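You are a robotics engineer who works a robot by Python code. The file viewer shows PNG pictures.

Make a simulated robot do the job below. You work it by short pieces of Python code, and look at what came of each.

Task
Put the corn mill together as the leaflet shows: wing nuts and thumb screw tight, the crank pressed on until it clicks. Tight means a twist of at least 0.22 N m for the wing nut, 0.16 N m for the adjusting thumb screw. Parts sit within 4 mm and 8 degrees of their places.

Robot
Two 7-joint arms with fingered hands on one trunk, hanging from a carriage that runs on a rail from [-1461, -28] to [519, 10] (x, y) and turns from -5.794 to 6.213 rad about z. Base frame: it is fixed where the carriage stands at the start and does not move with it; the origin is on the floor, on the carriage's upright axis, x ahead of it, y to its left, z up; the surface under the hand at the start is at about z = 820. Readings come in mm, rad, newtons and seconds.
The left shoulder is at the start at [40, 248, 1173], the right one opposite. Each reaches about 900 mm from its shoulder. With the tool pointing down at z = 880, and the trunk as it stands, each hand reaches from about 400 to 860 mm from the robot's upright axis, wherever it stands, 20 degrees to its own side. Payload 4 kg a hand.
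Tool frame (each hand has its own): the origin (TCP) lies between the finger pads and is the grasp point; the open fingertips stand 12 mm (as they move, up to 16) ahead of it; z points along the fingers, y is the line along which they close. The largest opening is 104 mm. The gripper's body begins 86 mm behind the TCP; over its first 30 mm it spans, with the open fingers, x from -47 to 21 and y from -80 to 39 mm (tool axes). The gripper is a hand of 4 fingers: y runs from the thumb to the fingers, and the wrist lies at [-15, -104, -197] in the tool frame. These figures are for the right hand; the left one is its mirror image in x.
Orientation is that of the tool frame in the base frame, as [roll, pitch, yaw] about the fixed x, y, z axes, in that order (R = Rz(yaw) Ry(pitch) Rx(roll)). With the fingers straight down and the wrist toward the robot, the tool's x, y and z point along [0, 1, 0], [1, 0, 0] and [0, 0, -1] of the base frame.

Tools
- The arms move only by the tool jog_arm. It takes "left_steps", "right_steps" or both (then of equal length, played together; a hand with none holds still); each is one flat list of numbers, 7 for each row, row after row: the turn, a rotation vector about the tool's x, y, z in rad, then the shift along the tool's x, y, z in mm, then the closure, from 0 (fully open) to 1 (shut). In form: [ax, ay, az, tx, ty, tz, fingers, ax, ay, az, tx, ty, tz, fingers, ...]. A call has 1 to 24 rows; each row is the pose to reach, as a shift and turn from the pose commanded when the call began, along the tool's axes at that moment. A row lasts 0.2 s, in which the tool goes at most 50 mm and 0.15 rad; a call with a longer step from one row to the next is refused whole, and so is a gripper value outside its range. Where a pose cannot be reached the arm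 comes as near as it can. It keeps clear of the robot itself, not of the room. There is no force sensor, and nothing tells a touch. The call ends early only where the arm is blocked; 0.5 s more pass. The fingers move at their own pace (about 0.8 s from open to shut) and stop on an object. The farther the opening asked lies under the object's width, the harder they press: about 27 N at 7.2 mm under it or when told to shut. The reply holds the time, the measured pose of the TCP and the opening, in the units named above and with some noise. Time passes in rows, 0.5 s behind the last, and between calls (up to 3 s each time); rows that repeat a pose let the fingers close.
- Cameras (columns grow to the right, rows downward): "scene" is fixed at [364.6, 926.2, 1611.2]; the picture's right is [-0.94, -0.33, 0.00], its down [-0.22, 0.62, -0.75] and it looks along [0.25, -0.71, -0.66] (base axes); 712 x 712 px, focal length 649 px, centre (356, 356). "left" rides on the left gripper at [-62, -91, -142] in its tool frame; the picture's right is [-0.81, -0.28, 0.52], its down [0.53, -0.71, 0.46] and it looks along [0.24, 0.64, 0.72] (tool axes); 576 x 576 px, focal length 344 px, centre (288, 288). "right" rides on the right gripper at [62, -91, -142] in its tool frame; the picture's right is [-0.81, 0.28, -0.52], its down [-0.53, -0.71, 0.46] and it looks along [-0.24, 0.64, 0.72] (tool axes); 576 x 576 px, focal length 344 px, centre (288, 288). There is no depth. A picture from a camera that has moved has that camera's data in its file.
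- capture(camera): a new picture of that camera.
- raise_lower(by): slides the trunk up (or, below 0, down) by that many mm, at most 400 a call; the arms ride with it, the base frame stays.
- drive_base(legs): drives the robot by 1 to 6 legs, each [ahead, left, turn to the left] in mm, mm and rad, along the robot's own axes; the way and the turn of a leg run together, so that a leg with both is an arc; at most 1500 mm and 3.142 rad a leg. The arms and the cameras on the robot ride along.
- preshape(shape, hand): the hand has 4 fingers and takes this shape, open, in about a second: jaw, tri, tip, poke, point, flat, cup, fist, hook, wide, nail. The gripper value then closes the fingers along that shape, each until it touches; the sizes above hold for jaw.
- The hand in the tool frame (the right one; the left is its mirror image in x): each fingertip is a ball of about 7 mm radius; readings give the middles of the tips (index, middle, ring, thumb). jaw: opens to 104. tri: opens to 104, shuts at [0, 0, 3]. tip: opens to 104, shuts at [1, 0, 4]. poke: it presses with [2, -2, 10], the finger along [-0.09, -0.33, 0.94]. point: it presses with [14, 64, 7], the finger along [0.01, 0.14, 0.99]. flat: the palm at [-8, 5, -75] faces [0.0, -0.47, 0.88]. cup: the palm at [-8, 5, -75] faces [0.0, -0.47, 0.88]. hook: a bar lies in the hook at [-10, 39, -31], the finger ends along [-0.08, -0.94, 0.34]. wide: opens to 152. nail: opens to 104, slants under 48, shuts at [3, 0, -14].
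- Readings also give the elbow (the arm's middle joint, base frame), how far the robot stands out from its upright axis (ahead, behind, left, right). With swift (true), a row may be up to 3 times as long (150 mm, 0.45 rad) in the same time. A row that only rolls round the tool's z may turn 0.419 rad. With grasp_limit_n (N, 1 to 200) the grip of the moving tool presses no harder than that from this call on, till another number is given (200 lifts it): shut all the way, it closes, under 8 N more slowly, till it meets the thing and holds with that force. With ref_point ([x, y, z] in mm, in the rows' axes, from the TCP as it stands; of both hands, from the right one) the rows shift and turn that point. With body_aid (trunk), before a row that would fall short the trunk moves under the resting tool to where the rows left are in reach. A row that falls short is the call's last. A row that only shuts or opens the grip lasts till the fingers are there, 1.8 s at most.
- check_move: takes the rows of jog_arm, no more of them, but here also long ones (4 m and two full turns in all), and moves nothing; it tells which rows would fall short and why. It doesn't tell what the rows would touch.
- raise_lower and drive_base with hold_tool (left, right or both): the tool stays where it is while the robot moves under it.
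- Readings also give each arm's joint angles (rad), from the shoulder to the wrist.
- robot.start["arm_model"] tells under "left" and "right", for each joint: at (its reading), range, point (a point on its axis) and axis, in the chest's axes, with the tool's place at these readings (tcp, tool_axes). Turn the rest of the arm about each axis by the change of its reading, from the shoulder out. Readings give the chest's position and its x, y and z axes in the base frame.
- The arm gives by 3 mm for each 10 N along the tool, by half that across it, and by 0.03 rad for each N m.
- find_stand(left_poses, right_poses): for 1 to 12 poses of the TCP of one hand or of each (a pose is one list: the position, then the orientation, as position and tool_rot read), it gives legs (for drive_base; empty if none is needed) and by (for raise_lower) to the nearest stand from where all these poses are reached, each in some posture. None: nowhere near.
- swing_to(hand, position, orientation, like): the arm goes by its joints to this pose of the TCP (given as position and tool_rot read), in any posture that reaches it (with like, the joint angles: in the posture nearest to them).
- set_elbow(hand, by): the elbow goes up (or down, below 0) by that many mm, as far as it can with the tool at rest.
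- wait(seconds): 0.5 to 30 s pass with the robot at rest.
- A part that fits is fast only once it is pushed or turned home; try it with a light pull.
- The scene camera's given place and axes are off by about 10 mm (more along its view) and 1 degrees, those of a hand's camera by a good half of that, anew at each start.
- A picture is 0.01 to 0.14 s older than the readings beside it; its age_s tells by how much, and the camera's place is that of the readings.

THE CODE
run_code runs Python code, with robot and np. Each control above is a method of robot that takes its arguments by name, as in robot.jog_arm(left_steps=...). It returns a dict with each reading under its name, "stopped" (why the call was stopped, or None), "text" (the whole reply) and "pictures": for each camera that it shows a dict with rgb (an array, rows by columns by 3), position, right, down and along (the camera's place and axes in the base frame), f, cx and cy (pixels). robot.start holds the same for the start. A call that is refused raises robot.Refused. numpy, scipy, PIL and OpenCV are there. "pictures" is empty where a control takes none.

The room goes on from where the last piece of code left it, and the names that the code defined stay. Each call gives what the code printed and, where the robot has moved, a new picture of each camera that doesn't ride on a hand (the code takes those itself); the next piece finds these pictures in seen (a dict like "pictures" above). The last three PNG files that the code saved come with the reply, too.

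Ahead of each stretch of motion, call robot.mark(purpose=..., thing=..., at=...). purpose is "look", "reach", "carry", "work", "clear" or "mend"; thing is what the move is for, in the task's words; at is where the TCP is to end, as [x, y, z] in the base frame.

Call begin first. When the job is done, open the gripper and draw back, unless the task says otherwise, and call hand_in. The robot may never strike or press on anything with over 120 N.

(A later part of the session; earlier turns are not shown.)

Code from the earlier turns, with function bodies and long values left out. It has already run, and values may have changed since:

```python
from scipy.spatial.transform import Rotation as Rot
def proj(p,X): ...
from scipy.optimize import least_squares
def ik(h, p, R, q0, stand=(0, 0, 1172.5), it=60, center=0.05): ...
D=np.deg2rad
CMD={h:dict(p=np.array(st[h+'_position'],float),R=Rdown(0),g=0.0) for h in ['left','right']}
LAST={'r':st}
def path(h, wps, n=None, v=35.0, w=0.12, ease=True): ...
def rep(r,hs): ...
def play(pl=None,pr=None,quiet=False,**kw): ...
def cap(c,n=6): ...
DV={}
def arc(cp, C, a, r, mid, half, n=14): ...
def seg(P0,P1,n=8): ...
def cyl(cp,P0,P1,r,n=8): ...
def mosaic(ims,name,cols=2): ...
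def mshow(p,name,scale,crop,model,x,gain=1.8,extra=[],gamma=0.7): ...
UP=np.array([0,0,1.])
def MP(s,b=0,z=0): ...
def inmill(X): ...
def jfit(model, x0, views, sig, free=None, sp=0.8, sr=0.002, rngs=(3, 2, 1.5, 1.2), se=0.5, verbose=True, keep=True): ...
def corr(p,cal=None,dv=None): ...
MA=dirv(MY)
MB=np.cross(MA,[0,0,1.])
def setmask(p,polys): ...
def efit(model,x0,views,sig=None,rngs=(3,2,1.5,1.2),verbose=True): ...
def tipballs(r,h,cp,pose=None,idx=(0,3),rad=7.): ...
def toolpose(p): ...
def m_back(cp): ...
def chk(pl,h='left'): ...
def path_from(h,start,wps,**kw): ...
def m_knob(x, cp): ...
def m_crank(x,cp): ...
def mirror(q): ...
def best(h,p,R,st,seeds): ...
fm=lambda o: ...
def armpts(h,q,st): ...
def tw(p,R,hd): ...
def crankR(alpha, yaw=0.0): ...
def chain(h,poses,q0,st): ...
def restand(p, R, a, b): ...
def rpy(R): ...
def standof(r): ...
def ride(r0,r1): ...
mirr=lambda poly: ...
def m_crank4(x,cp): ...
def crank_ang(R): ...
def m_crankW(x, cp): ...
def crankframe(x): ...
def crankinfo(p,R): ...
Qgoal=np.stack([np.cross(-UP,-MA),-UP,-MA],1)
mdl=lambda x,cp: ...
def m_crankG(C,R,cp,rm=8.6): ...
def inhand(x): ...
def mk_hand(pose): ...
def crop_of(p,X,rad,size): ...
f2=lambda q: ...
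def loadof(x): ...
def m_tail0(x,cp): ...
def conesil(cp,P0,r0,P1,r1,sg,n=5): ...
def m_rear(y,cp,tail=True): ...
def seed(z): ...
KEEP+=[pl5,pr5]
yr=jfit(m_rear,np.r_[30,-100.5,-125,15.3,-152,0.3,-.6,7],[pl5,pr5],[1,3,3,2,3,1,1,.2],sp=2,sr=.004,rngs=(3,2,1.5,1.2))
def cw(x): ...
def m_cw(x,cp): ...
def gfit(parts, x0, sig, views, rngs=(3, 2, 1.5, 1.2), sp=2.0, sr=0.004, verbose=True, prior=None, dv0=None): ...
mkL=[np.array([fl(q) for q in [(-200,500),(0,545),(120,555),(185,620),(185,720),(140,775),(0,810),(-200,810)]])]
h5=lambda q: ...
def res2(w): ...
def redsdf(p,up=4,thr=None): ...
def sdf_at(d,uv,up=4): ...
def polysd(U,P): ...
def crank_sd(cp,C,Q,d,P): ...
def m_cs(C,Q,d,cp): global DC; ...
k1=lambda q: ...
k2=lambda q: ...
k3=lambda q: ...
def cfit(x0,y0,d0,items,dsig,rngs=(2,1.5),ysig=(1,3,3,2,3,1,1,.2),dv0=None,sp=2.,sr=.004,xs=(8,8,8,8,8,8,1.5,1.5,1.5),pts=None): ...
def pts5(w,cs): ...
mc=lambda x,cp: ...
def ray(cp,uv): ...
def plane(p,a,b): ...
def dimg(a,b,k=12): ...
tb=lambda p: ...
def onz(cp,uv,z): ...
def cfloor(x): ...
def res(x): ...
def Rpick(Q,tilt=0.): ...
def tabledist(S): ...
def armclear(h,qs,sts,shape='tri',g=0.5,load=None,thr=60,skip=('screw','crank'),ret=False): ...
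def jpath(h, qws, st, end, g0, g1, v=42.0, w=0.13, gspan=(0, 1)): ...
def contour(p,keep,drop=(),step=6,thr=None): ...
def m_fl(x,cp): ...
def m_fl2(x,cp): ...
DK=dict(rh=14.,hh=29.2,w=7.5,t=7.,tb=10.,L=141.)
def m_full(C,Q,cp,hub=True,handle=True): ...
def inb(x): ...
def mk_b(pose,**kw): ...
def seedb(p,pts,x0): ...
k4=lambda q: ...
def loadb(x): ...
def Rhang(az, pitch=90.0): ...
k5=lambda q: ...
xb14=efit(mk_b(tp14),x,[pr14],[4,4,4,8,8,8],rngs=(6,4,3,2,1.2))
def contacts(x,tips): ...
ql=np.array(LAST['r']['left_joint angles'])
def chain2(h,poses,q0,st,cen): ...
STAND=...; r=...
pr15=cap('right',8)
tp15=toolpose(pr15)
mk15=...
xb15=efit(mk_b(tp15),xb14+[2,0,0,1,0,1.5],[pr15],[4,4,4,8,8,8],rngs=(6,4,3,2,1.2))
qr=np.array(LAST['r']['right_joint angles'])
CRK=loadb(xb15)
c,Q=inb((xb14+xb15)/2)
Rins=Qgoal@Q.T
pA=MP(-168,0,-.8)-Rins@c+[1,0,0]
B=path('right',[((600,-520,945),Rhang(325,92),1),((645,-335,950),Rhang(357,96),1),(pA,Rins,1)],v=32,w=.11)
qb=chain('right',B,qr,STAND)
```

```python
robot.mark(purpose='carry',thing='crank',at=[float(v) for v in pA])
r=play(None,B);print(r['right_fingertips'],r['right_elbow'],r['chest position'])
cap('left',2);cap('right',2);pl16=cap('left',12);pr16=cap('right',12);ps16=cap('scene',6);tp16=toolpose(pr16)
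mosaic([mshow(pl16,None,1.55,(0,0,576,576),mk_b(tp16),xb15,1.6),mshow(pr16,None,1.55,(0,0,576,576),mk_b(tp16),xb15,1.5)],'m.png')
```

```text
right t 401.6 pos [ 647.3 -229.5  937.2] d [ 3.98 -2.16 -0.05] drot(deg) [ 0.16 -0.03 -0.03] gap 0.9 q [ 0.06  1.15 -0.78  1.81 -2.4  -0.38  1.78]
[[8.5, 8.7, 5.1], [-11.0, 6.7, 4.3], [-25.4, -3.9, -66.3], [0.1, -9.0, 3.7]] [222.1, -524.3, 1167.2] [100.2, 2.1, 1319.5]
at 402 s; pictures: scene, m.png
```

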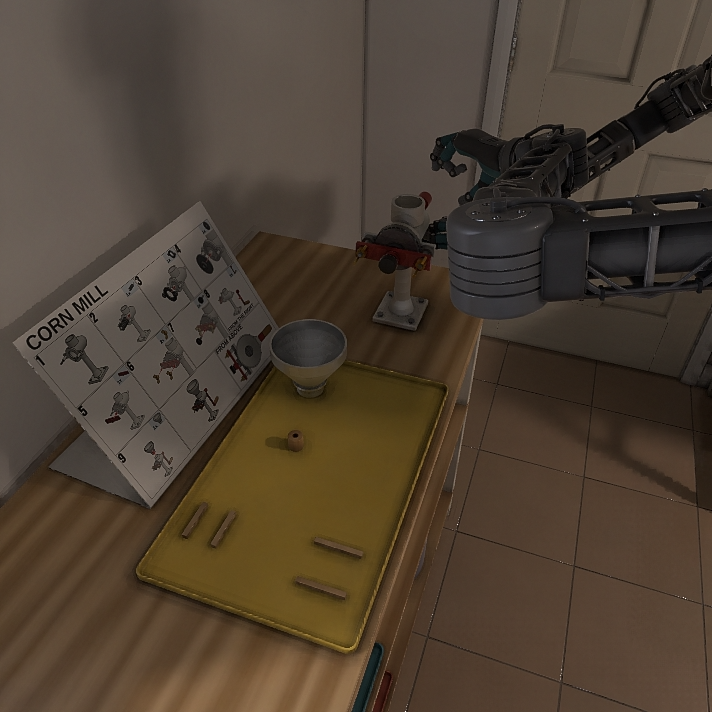

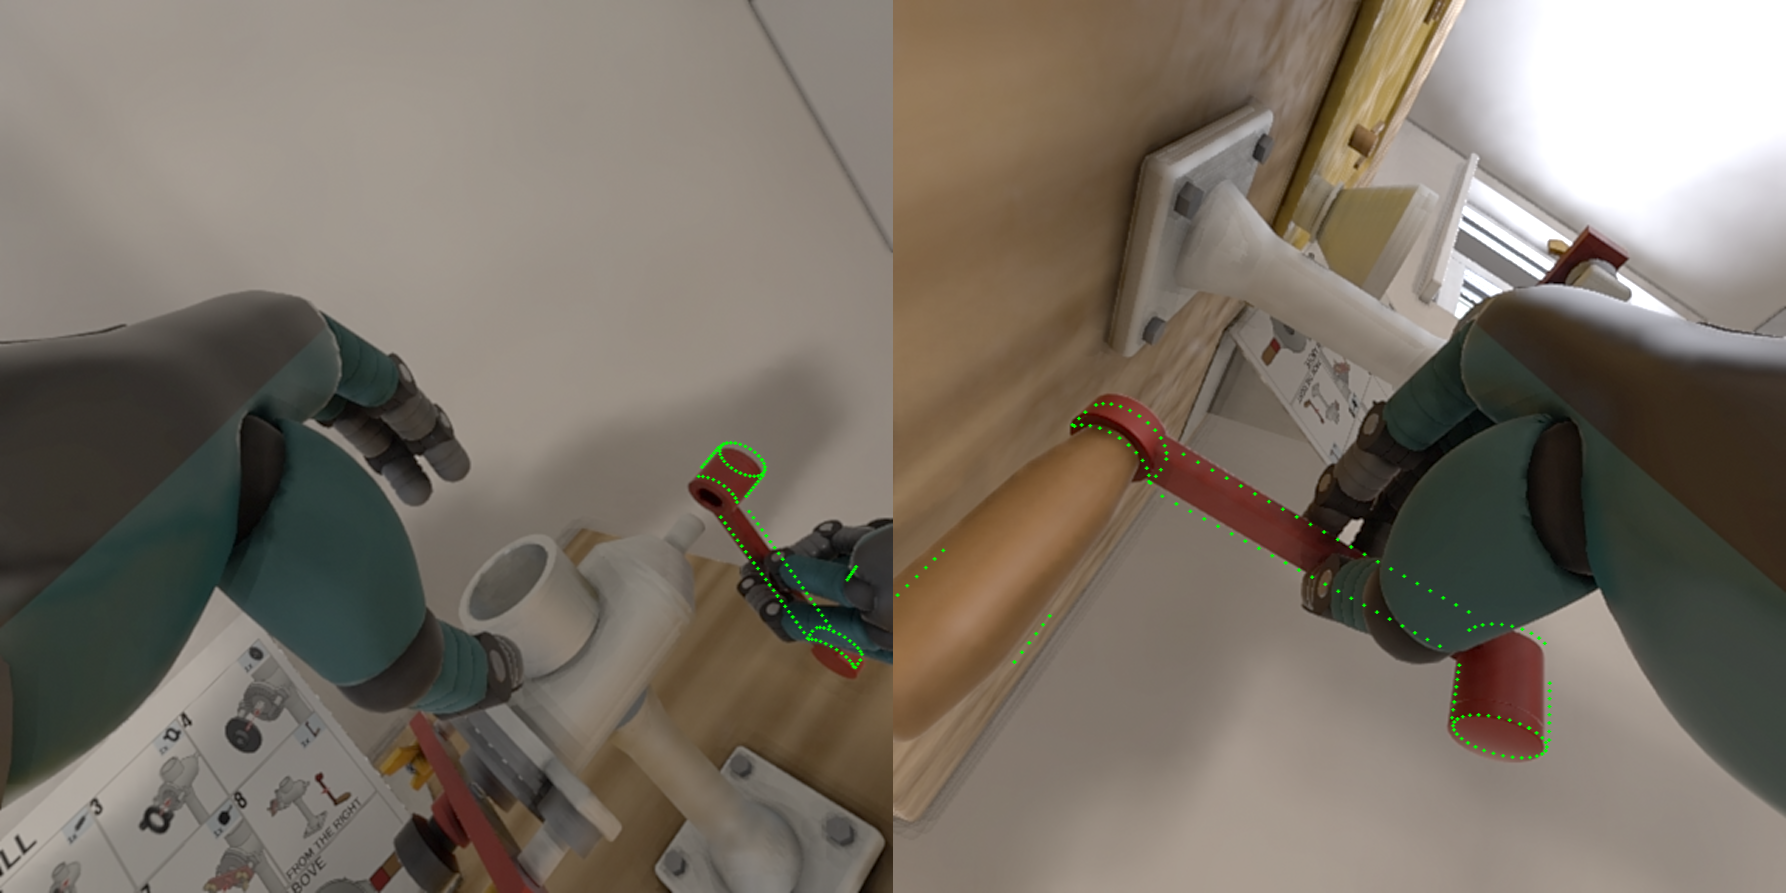

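```python
DV[id(pl16)]=np.r_[-.002,.002,-.001,1.7,-.3,-2.5];KEEP.append(pl16)
y_=jfit(m_rear,yr,[pl16],[.01]*8,sp=2,sr=.004,rngs=(3,2,1.2)) if setmask(pl16,mkL) is None else None
cl=corr(pl16);cr=corr(pr16)
def tri(a,b):
    A=np.zeros((3,3));B_=np.zeros(3)
    for cp,uv in (a,b):
        d=ray(cp,uv);M=np.eye(3)-np.outer(d,d);A+=M;B_+=M@cp['position']
    return np.linalg.solve(A,B_)
for q in [(738,746),(886,829),(654,868)]: print(inmill(onz(cl,np.array(q)/1.55,831)))
for q in [(1145,158),(1268,110),(1128,355)]: print(inmill(onz(cr,(np.array(q)-[893,0])/1.55,831)))
print('bolt',inmill(tri((cl,np.array([840,832])/1.55),(cr,np.array([1193-893,198])/1.55))),inmill(tri((cl,np.array([742,765])/1.55),(cr,np.array([1157-893,329])/1.55))))
mosaic([mshow(pl16,None,900/200,(376,376,576,576),None,None,1.8),mshow(pr16,None,900/260,(110,30,370,290),None,None,1.6),mshow(pl16,None,900/160,(416,270,576,430),None,None,1.8),mshow(ps16,None,900/160,(330,175,490,335),None,None,2.3)],'m.png')
```

```text
dv left [-1.22  4.14 -2.29] [ 0.93 -0.51 -2.06]
fit [  31.1  -103.34 -125.5    15.68 -152.21   -0.09   -0.73    6.94] 
 sd [0.01 0.01 0.01 0.01 0.01 0.01 0.01 0.01]
[ -98.16   43.48 -174.58]
[-102.38  -46.93 -174.58]
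[  -1.58   43.72 -174.58]
[-117.85  -50.95 -174.58]
[  -8.86  -43.21 -174.58]
[ -98.4    46.81 -174.58]
bolt [ -87.02  -31.8  -169.57] [ -88.43   31.89 -169.43]
at 402 s; pictures: m.png
```

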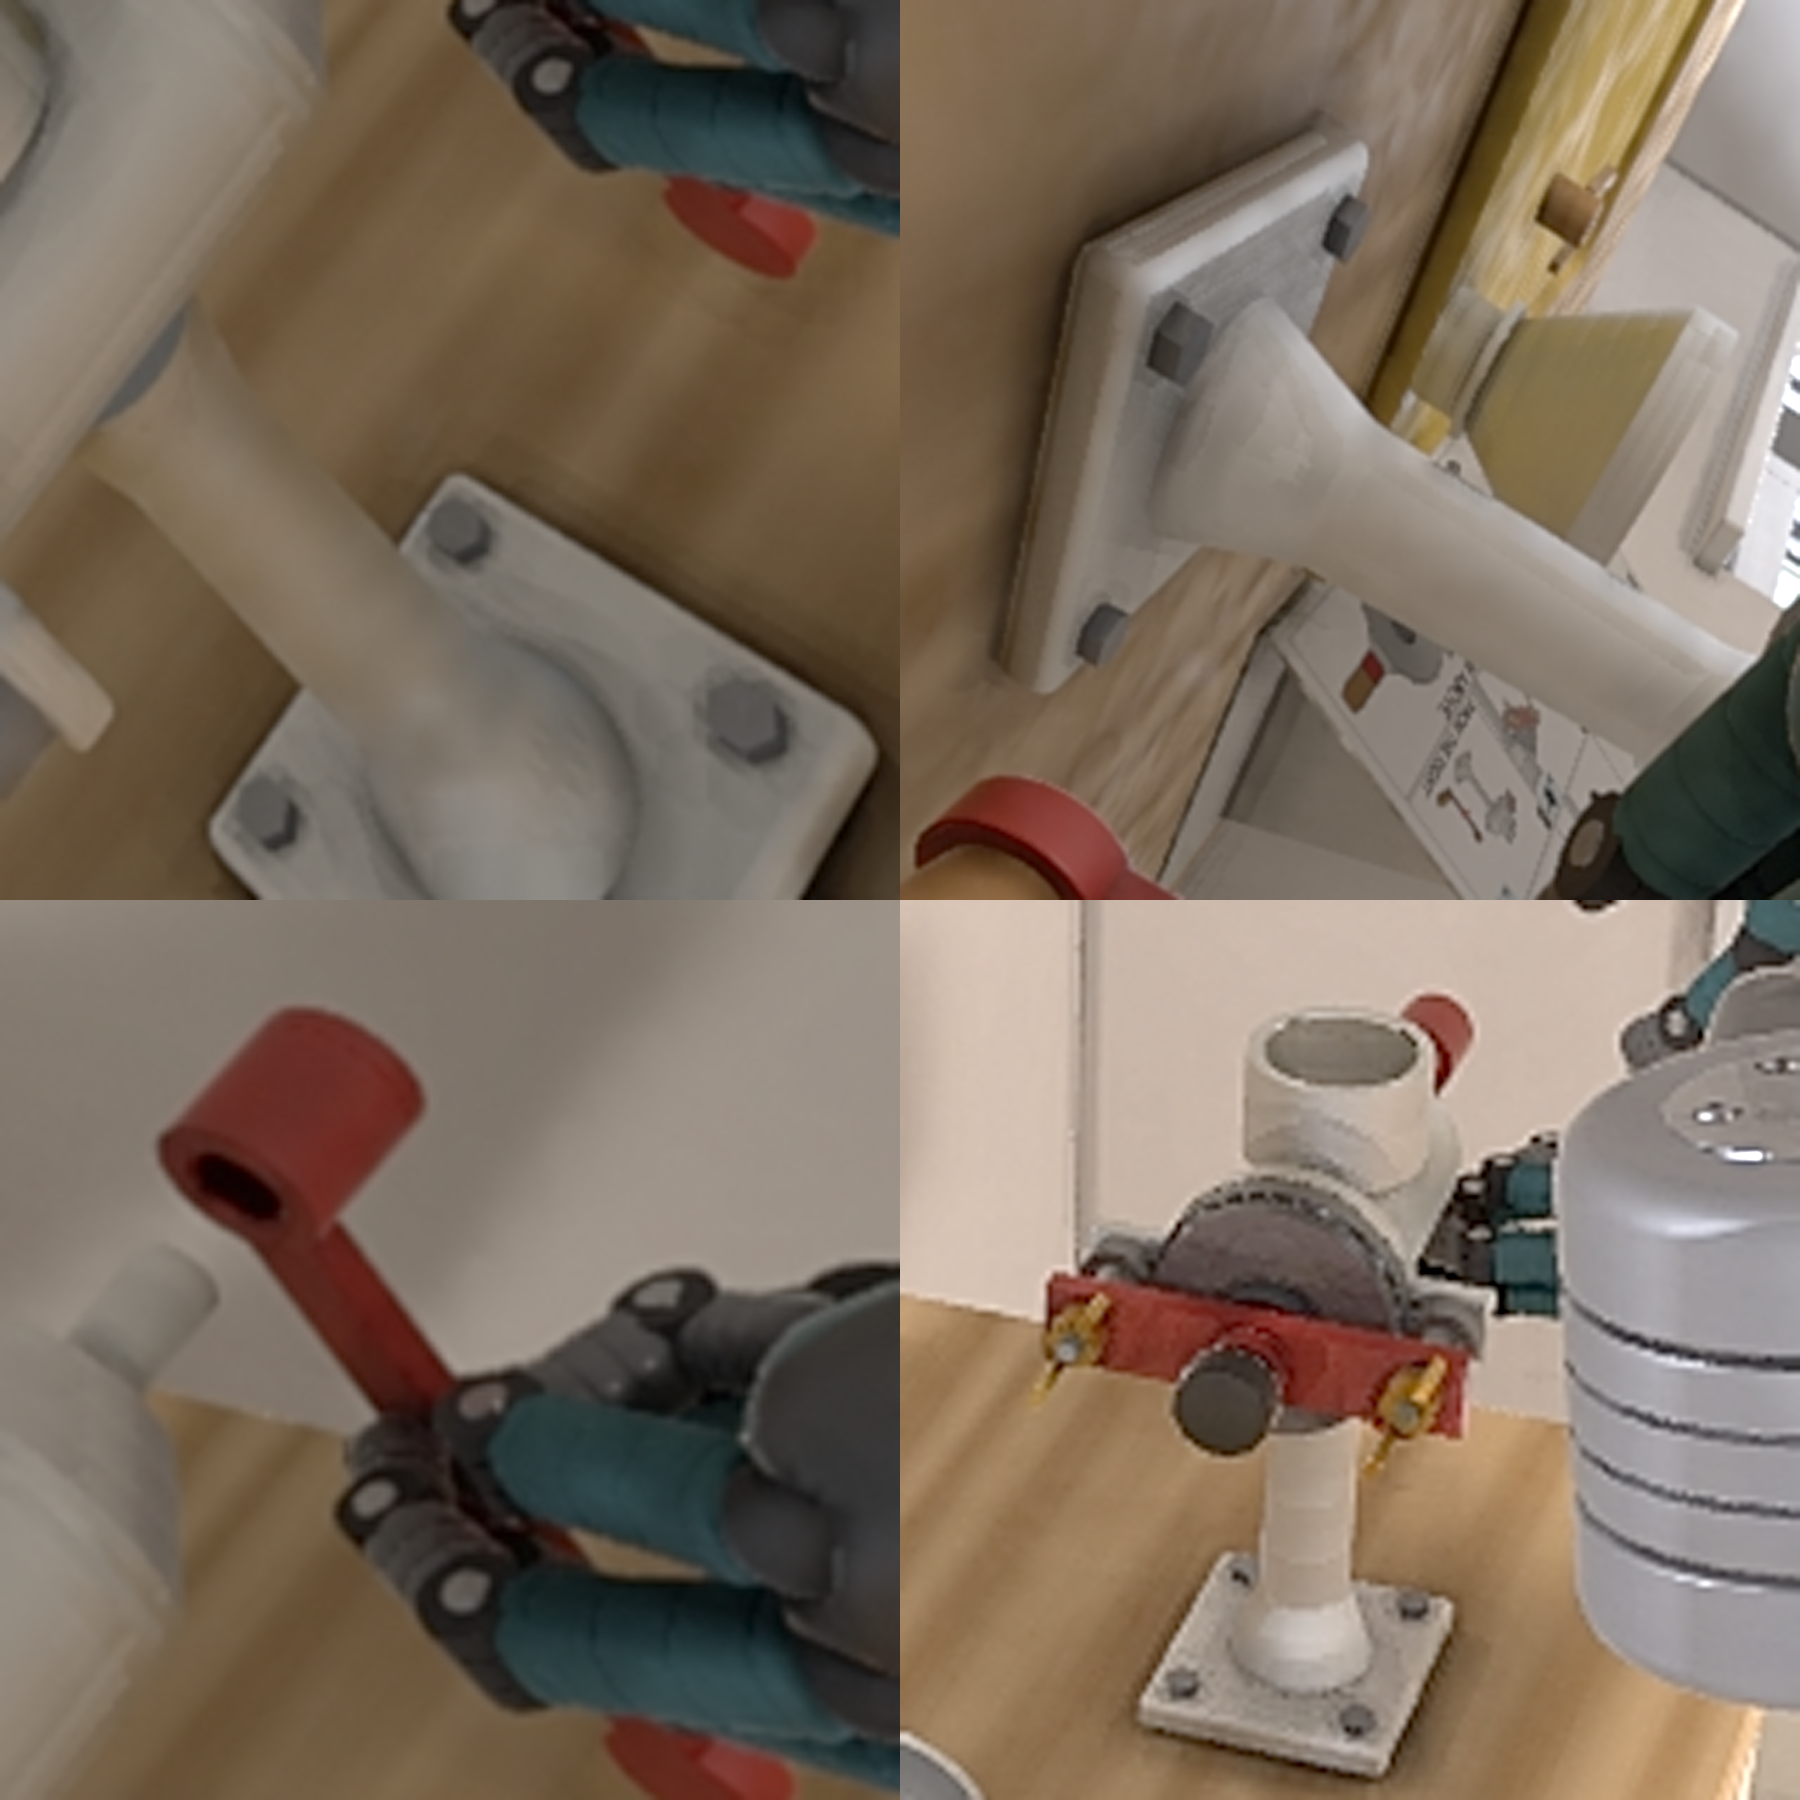

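```python
def m_foot(f,cp):
    sc,rc,s0,b0,s1,zt=f
    out=cyl(cp,MP(sc,0,-62),MP(sc,0,-128),rc,12)
    if cp['cam']=='left': out+=[seg(MP(s0,-36,zt),MP(s0,36,zt),14),seg(MP(s0+6,b0,zt),MP(s0+18,b0,zt),5),seg(MP(s1-25,b0,zt),MP(s1-6,b0,zt),6)]
    return out
def m_crk(C,Q,cp):
    u,v,n=Q.T;rh,hh,w,t,tb,L=[DK[k] for k in ('rh','hh','w','t','tb','L')];E=C+v*L
    if cp['cam']=='right': return m_full(C,Q,cp)
    if cp['cam']=='scene': return cyl(cp,C+n*8,C+n*(hh-2),rh,4)+[arc(cp,C+n*hh,n,rh-.4,0,80,14)]
    out=cyl(cp,C+n*2,C+n*(hh-2),rh,8)+[arc(cp,C+n*hh,n,rh-.4,0,70,14),arc(cp,C,n,rh-.3,180,80,18),arc(cp,C,n,rh-.3,0,60,12)]
    cs=[(a*w,b) for a in(-1,1) for b in(0,t)];m=C+v*70;d=m-cp['position'];s=np.cross(d,v);k=[(u*a+n*b)@s for a,b in cs]
    for i in (np.argmin(k),np.argmax(k)):
        o=u*cs[i][0]+n*cs[i][1];out+=[seg(C+v*20+o,C+v*50+o,10)]
    t_=D(np.linspace(-100,100,16))[:,None];out+=[(E+13.6*(np.cos(t_)*v+np.sin(t_)*u),-np.sin(t_)*v+np.cos(t_)*u)]
    return out
def cm(x): return MP(*x[:3]),Rot.from_rotvec(D(np.array(x[3:6]))).as_matrix()@Qgoal
def tocm(C,Q): return np.r_[inmill(C),np.rad2deg(Rot.from_matrix(Q@Qgoal.T).as_rotvec())]
def measure_crank(pl,pr,ps,xb0,mL,mR,mS,f0=(-55,15.5,-99,44.5,-11,-172),mrear=None,tail=True,rngs=(3,2,1.2),seedoff=np.zeros(6)):
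    tp=toolpose(pr);setmask(pr,mR);xb=efit(mk_b(tp),xb0,[pr],[4,4,4,8,8,8],rngs=(6,4,3,2,1.2))
    c,Q=inb(xb);x0=tocm(tp[0]+tp[1]@c,tp[1]@Q);print('right alone',x0)
    parts=[(lambda x,cp:m_crk(*cm(x),cp),{id(pl):mL,id(pr):mR,id(ps):mS}),(lambda x,cp:m_rear(yr,cp,tail),{id(pl):mkL+(mrear or [])}),(lambda x,cp:m_foot(x[6:],cp),{id(pl):[],id(pr):[np.array([(290,260),(370,190),(576,190),(576,576)])]})]
    x=gfit(parts,np.r_[x0+seedoff,f0],[5,5,5,5,5,5,2,1,2,2,2,2],[pl,pr,ps],rngs=rngs,sp=1.3,sr=.003,dv0={'left':np.r_[-.001,.003,-.002,1.2,-.4,-2.2]})
    mm=lambda x,cp:m_crk(*cm(x),cp)+(m_foot(x[6:],cp) if cp['cam']!='scene' else [])+(m_rear(yr,cp,tail) if cp['cam']=='left' else [])
    mosaic([mshow(pl,None,900/200,(376,266,576,466),mm,x,1.8),mshow(pr,None,900/470,(0,60,470,530),mm,x,1.5),mshow(pl,None,900/90,(405,285,495,375),mm,x,1.8),mshow(ps,None,900/60,(385,180,445,240),lambda x,cp:mm(x,cp)+m_back(cp),x,2.3)],'m.png')
    return x,xb
k6=lambda q:np.array(q,float)*160/900+[416,270]
mL16=[k6([(340,520),(440,500),(450,470),(600,370),(900,350),(900,830),(600,822),(480,800),(330,610)])]
mS16=[np.array([(388,196),(412,194),(422,199),(426,206),(426,230),(388,230)])]
x16,xb16=measure_crank(pl16,pr16,ps16,xb15+[0,0,0,0,0,2.],mL16,mk15,mS16)
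```

```text
fit [ 1.03 -0.41  4.58  5.22 -7.04  4.79] 
 sd [0.05 0.06 0.11 0.15 0.11 0.07]
right alone [-172.69    6.15    0.34    2.65    0.68   -0.54]
  dv left [1.73 0.56 0.63] [ 1.98 -0.05 -3.11]
  dv right [  1.63 -11.1   -3.02] [-1.32 -2.24 -1.82]
fit [-172.37    5.61   -3.73    1.63    1.63   -1.14  -55.55   15.47  -99.
   43.51  -11.   -172.78] 
 sd [0.25 0.29 0.26 0.1  0.14 0.21 0.44 0.11 0.47 1.25 2.   1.55] cost 135
at 402 s; pictures: m.png
```

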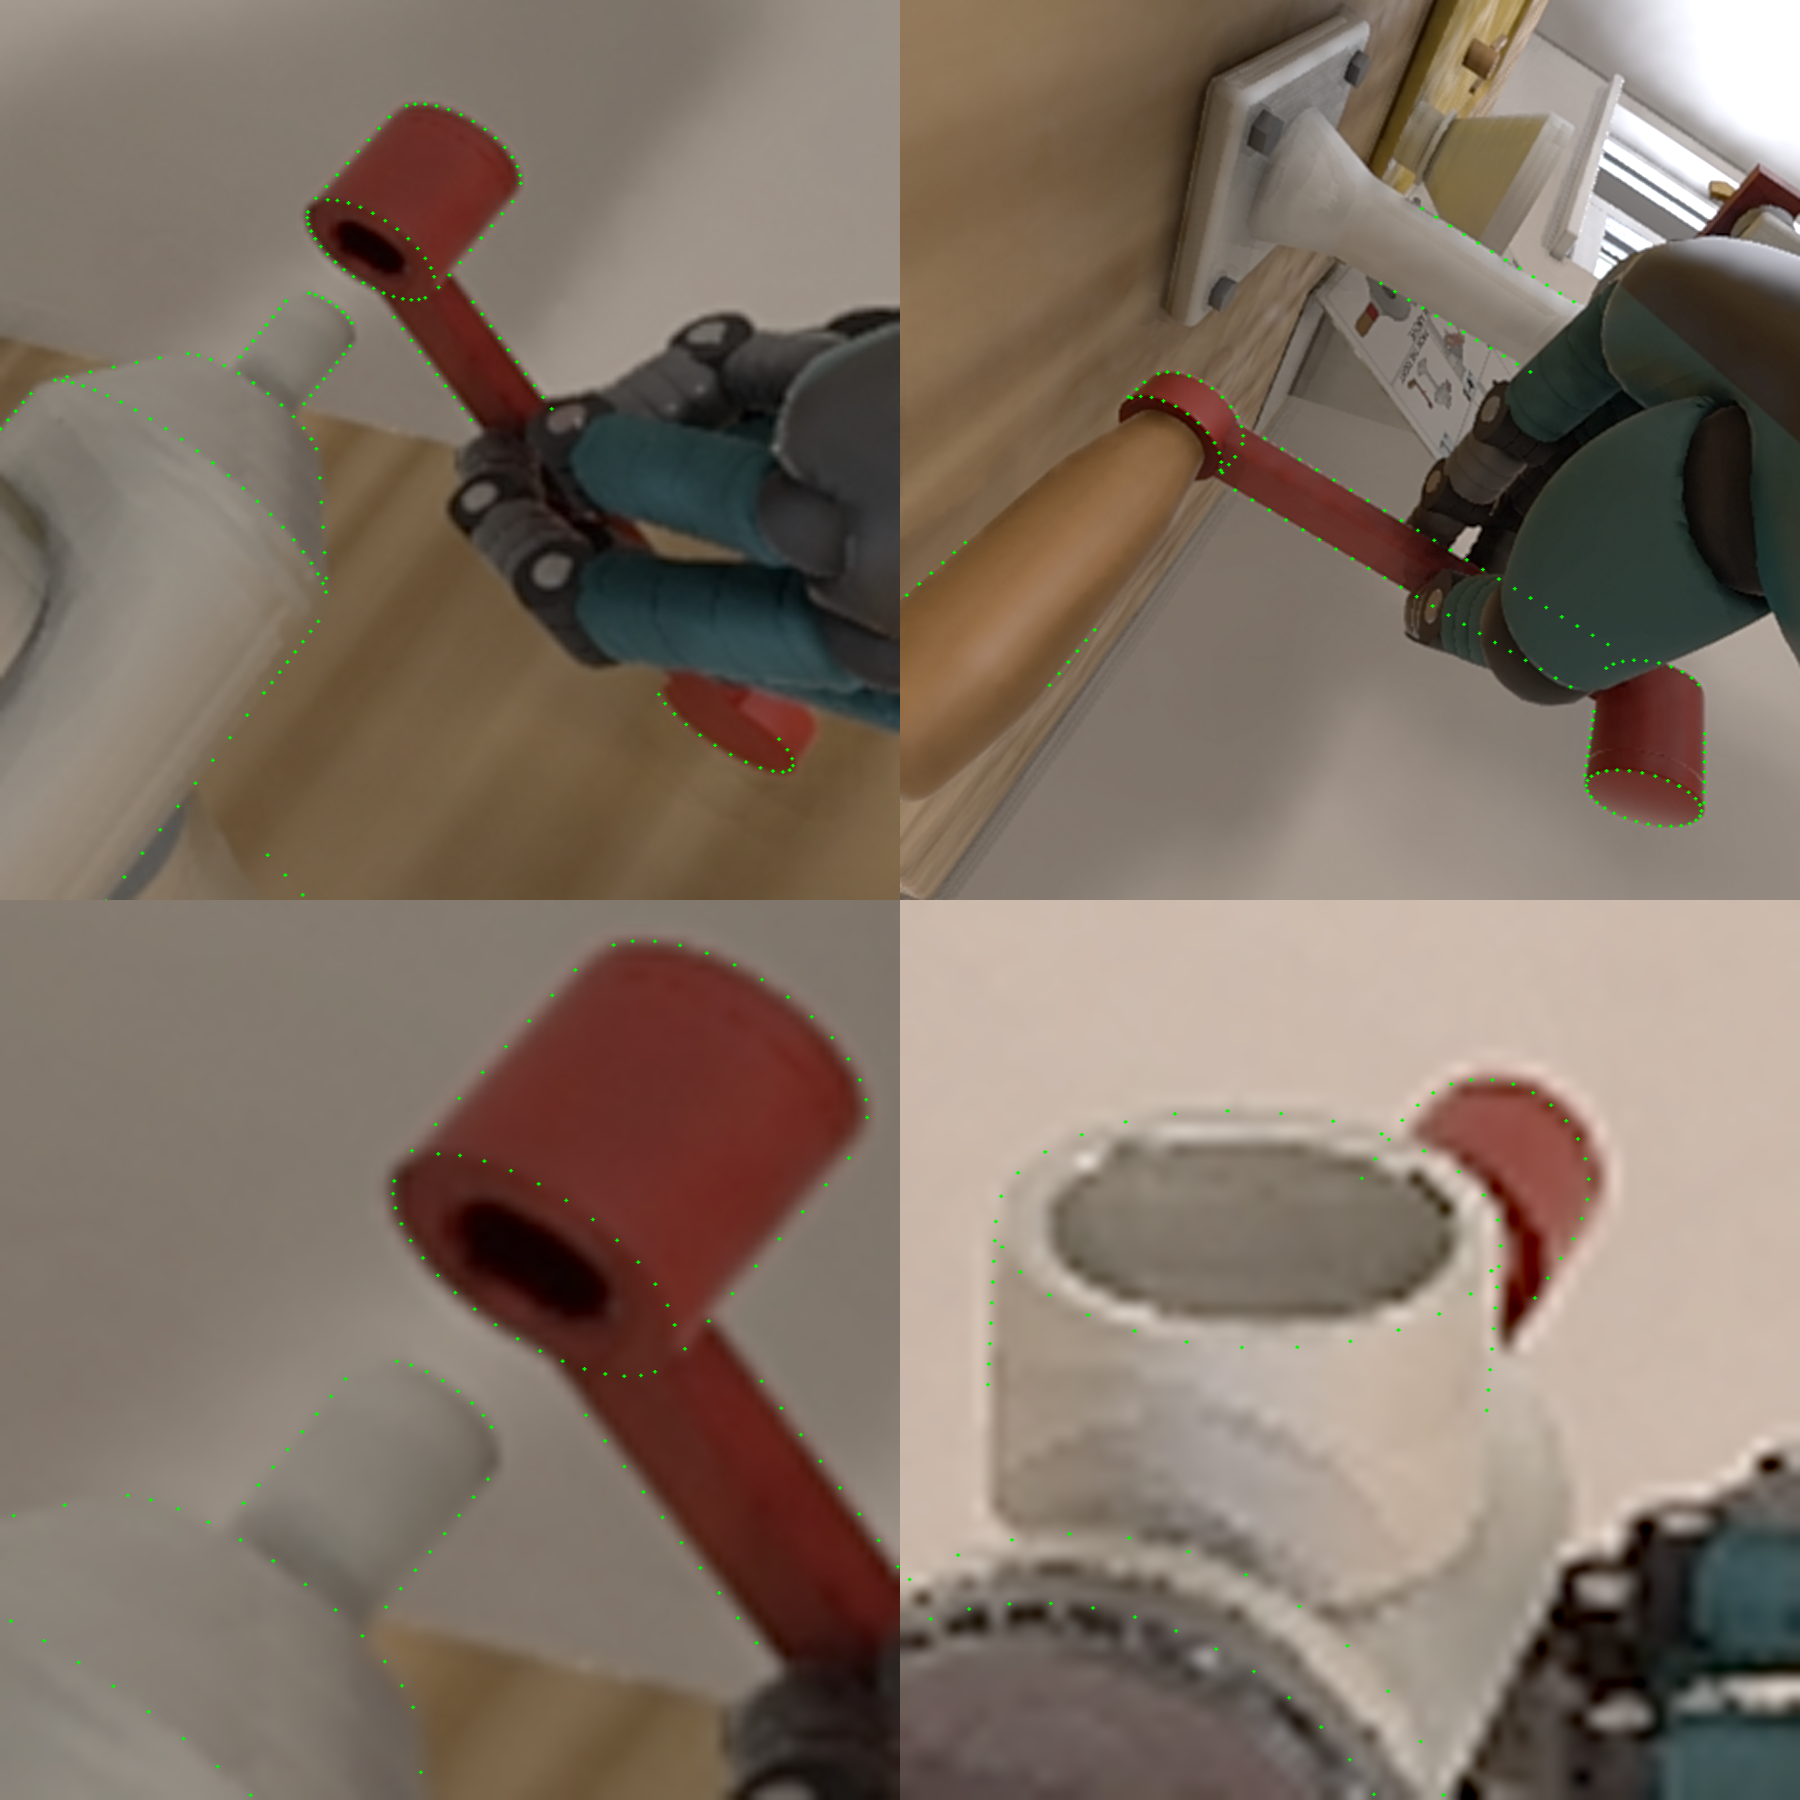

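```python
def colfit(f):
    e=[]
    for cp,pts in ((corr(pl16,dv=np.r_[-.001,.003,-.002,1.2,-.4,-2.2]),[np.array(q)/4.5+376 for q in [(270,415),(385,535),(160,522),(290,672)]]),(corr(pr16,dv=np.zeros(6)),[(np.array(q)-[900,0])*260/900+[110,30] for q in [(1450,460),(1690,620),(1370,598),(1600,727)]])):
        U=proj(cp,np.concatenate([o[0] for o in cyl(cp,MP(f[0],f[2],-45),MP(f[0],f[2],-140),f[1],400)]))
        e+=[np.linalg.norm(U-q,axis=1).min() for q in pts]
    return np.array(e)
o=least_squares(colfit,[-55,13,0.]);print(o.x,o.fun)
DV.pop(id(pr16),None);DV[id(pl16)]=np.r_[-.001,.003,-.002,1.2,-.4,-2.2]
x16,xb16=measure_crank(pl16,pr16,ps16,xb16,mL16,mk15,mS16,f0=(o.x[0],o.x[1],-99,43.5,-11,-172.8),seedoff=np.r_[0,-1,-2.5,0,0,0])
```

```text
[-50.36  15.27   2.  ] [0.81 0.55 0.99 0.8  1.6  1.47 1.01 0.82]
fit [ 1.04 -0.41  4.58  5.22 -7.04  4.79] 
 sd [0.05 0.06 0.11 0.15 0.11 0.07]
right alone [-172.69    6.15    0.33    2.65    0.68   -0.54]
  dv left [ 0.24  2.41 -0.93] [ 1.37 -0.34 -2.79]
  dv right [ 3.43 -6.46 -2.73] [-0.78 -2.36 -1.52]
fit [-171.78    4.71   -3.08    1.47    1.79   -1.27  -50.07   15.64  -99.27
   43.11  -11.   -173.04] 
 sd [0.24 0.27 0.25 0.1  0.13 0.23 0.21 0.1  0.47 1.24 2.   1.55] cost 120
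at 402 s; pictures: m.png
```

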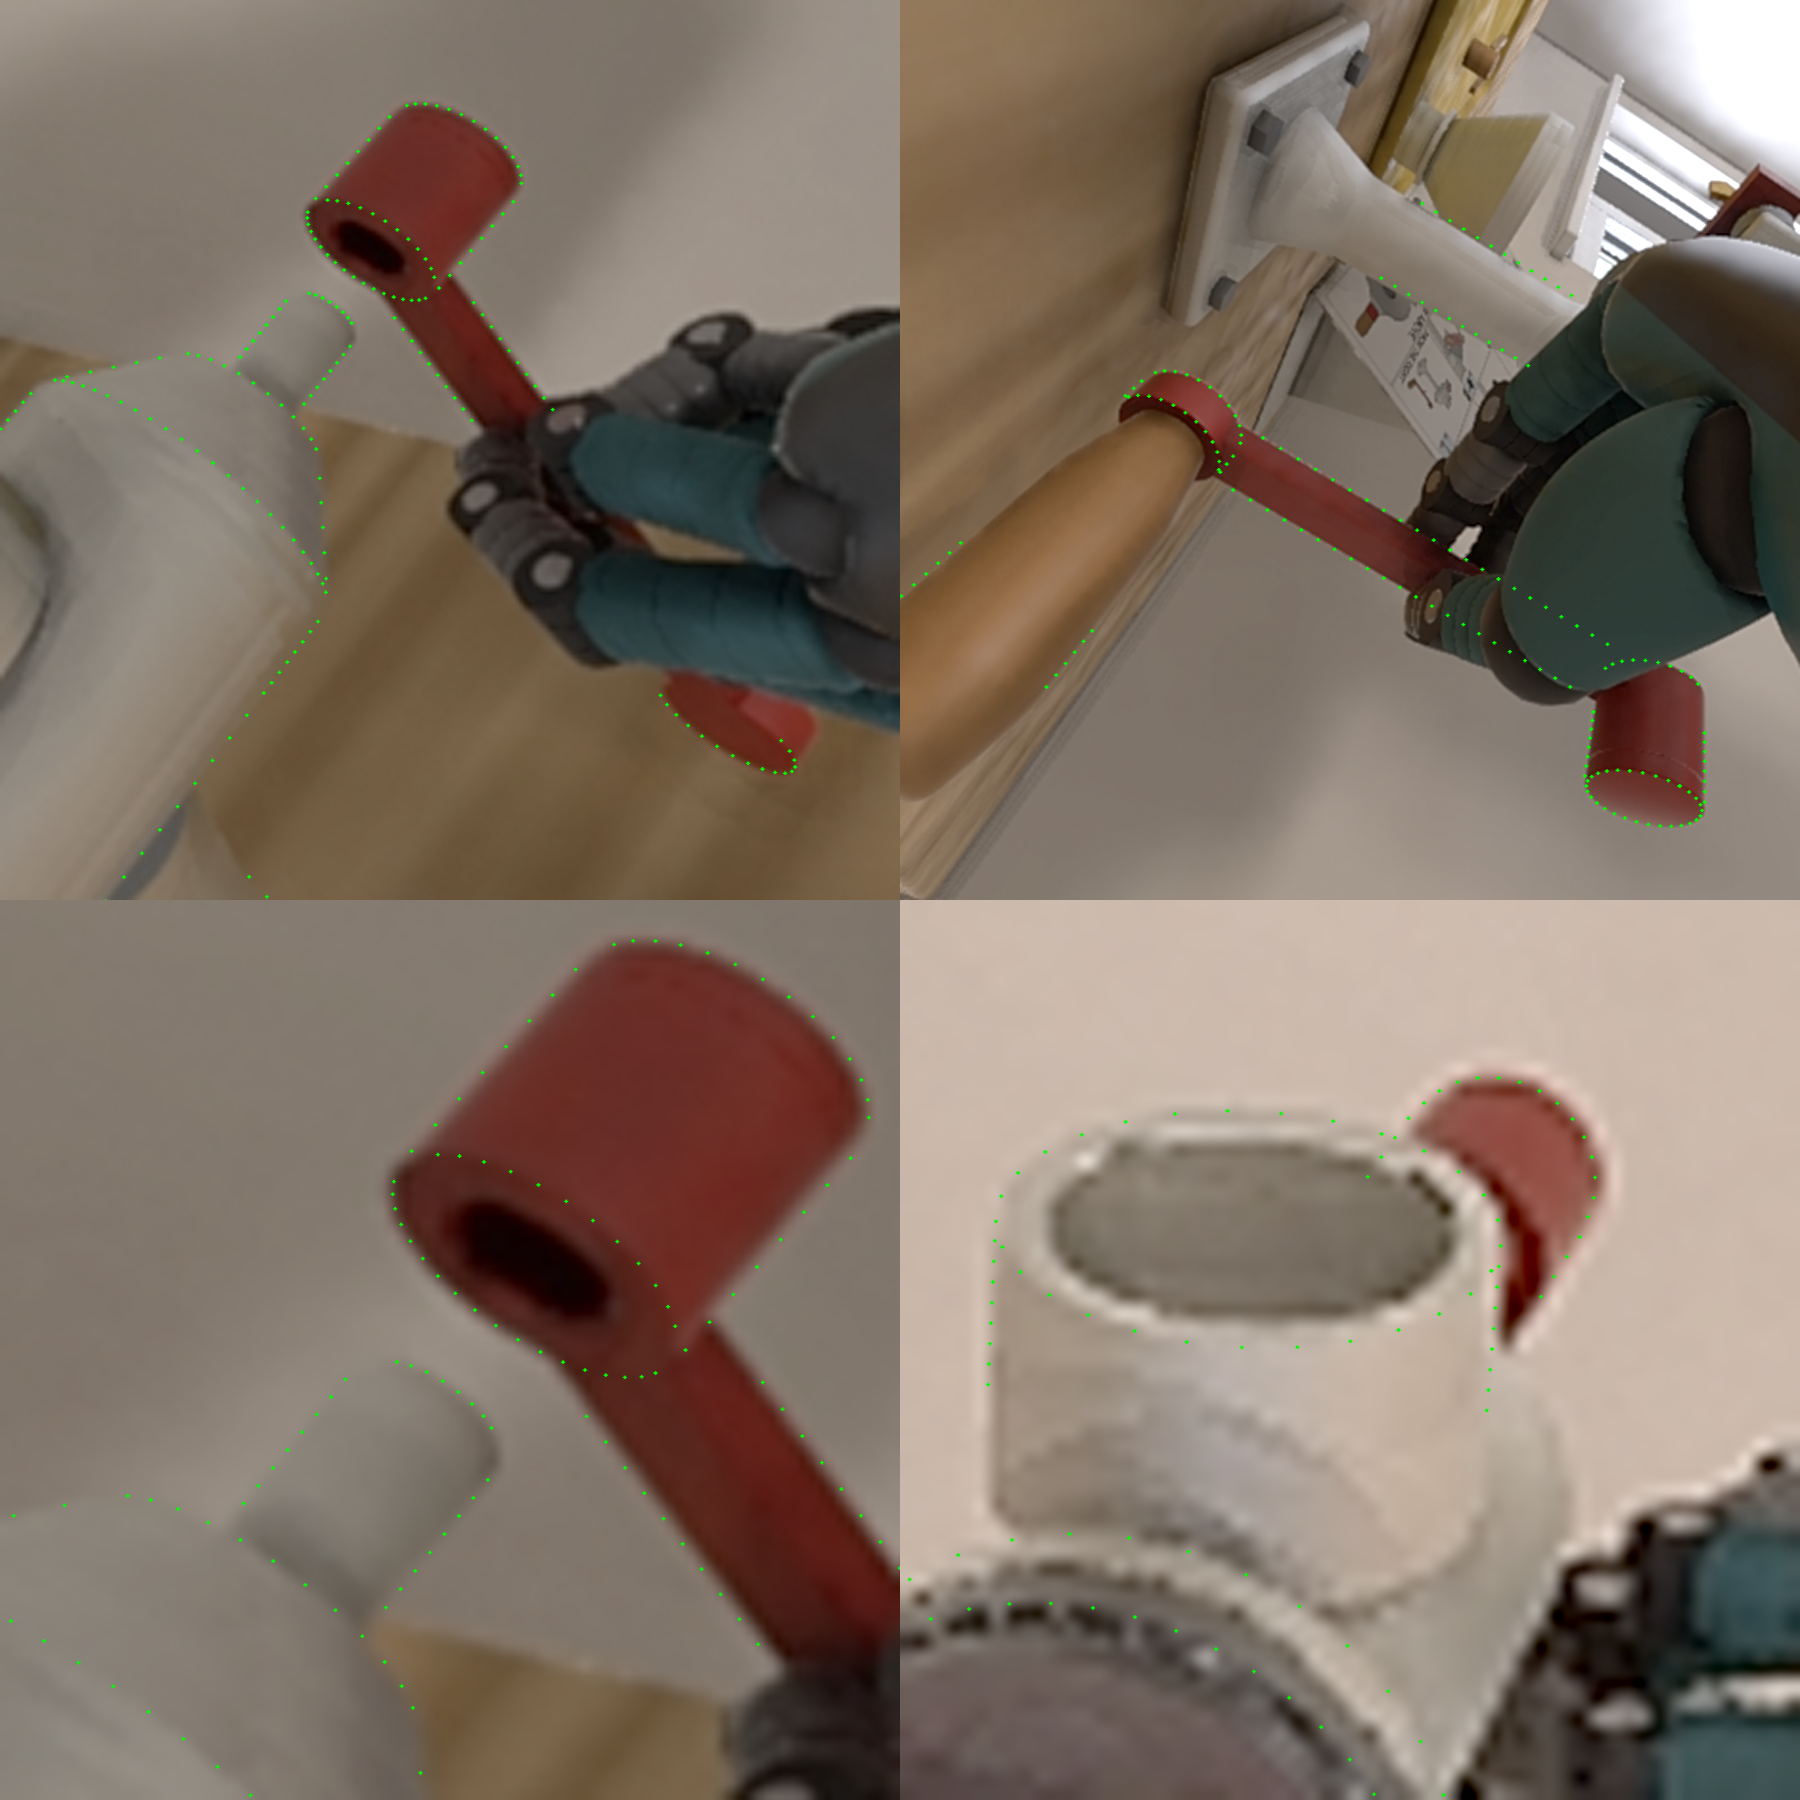

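```python
def shift(x,ds,db,dz,rot=(0,0,0)):
    c=CMD['right'];C=MP(*x[:3]);Q=Rot.from_rotvec(D(np.array(rot,float))).as_matrix()
    return C+Q@(c['p']-C)+MA*ds+MB*db+UP*dz,Q@c['R']
p_,R_=shift(x16,15,-4.0,2.1,(-1,-1.2,1))
r=play(None,path('right',[(p_,R_,1)],n=5));print(r['right_fingertips'])
cap('left',2);cap('right',2);pl17=cap('left',12);pr17=cap('right',12);ps17=cap('scene',8)
DV[id(pl17)]=DV[id(pl16)].copy();DV[id(pr17)]=DV[id(pr16)].copy();KEEP+=[pl17,pr17]
dl=proj(corr(pl17),MP(-157,0,-70))-proj(corr(pl16),MP(-172,4,-72))
x17,xb17=measure_crank(pl17,pr17,ps17,xb16,[mL16[0]+dl],mk15,mS16,f0=x16[6:],seedoff=np.r_[1,-1.4,-3.4,-1,1,-.7],tail=True)
```

```text
right t 403.0 pos [ 641.8 -213.   940.2] d [1.38 0.67 1.  ] drot(deg) [ 0.01  0.27 -0.13] gap 0.9 q [ 0.04  1.12 -0.75  1.83 -2.44 -0.35  1.76]
[[8.5, 8.7, 5.1], [-11.0, 6.7, 4.3], [-25.4, -3.9, -66.3], [0.5, -9.6, 2.5]]
fit [-0.18  2.69  8.11  6.09 -7.05  4.83] 
 sd [0.07 0.09 0.14 0.19 0.13 0.08]
right alone [-151.29    4.09    2.21    1.66   -0.3    -0.32]
  dv left [-1.09  2.96 -2.06] [ 1.22 -0.55 -2.32]
  dv right [ 2.19 -4.19 -4.64] [-1.48 -4.04  2.02]
fit [-150.23    0.89   -2.      0.79    0.07    0.13  -50.11   15.42  -99.43
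   42.91  -11.   -173.16] 
 sd [0.25 0.28 0.27 0.14 0.17 0.24 0.21 0.08 0.48 1.24 2.   1.56] cost 130
at 403 s; pictures: scene, m.png
```

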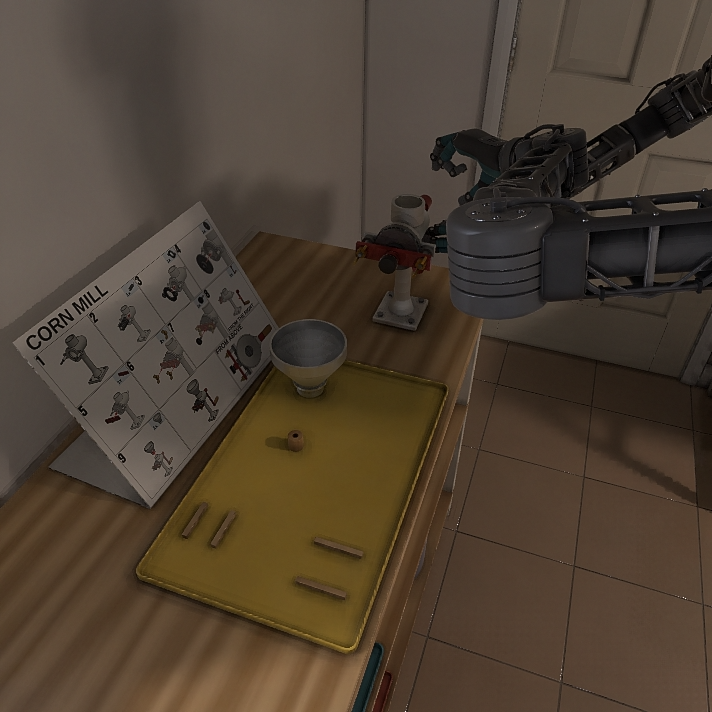

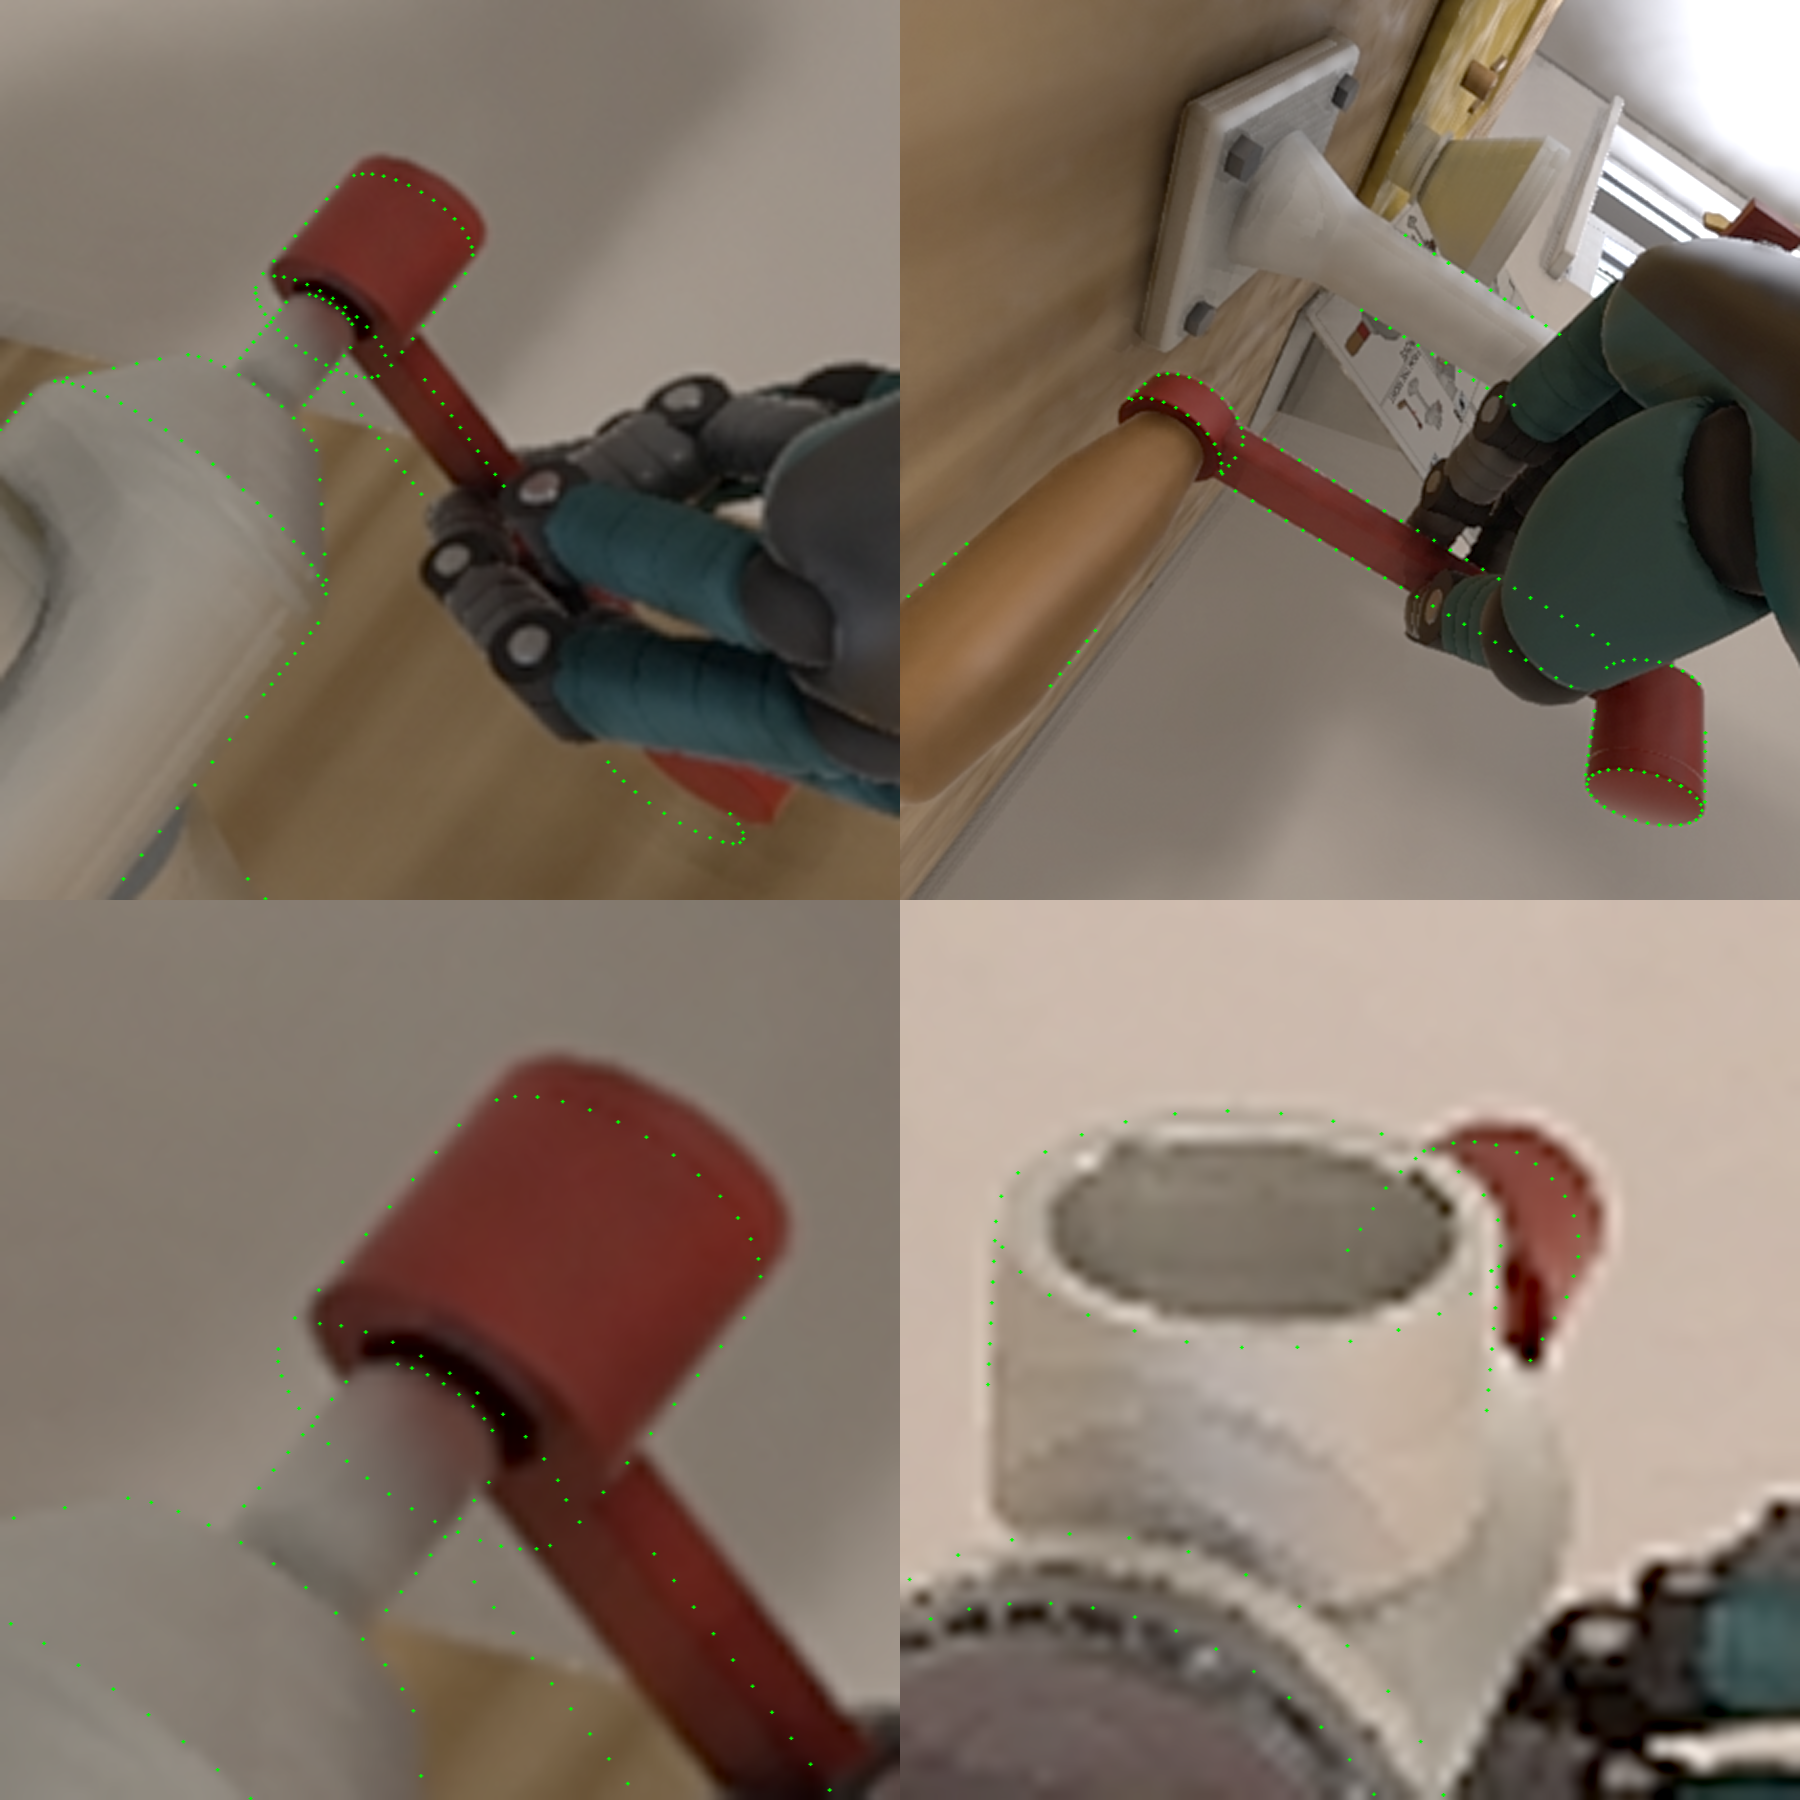

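```python
DV.pop(id(pr17));DV[id(pl17)]=DV[id(pl16)].copy()
mL17=[mL16[0]+dl,np.array([(440,335),(446,332),(452,340),(456,345),(448,352),(438,342)])]
x17,xb17=measure_crank(pl17,pr17,ps17,xb16,mL17,mk15,mS16,f0=x16[6:],seedoff=np.r_[1,-1.4,-3.4,-1,1,-.7],tail=True,rngs=(3,2,1.5,1.2))
```

```text
fit [ 0.92 -0.53  4.51  5.29 -6.74  4.41] 
 sd [0.05 0.06 0.1  0.15 0.11 0.07]
right alone [-154.44    1.08    1.7     1.26    0.      0.49]
  dv left [-1.66  4.11 -2.17] [ 0.89 -0.68 -2.21]
  dv right [ 4.92  0.66 -0.46] [-1.39 -1.21 -1.86]
fit [-154.55   -0.2    -1.07   -0.      1.24   -1.25  -50.23   15.65  -99.41
   42.76  -11.   -173.28] 
 sd [0.21 0.25 0.23 0.09 0.13 0.23 0.21 0.07 0.47 1.24 2.   1.56] cost 115
at 403 s; pictures: m.png
```

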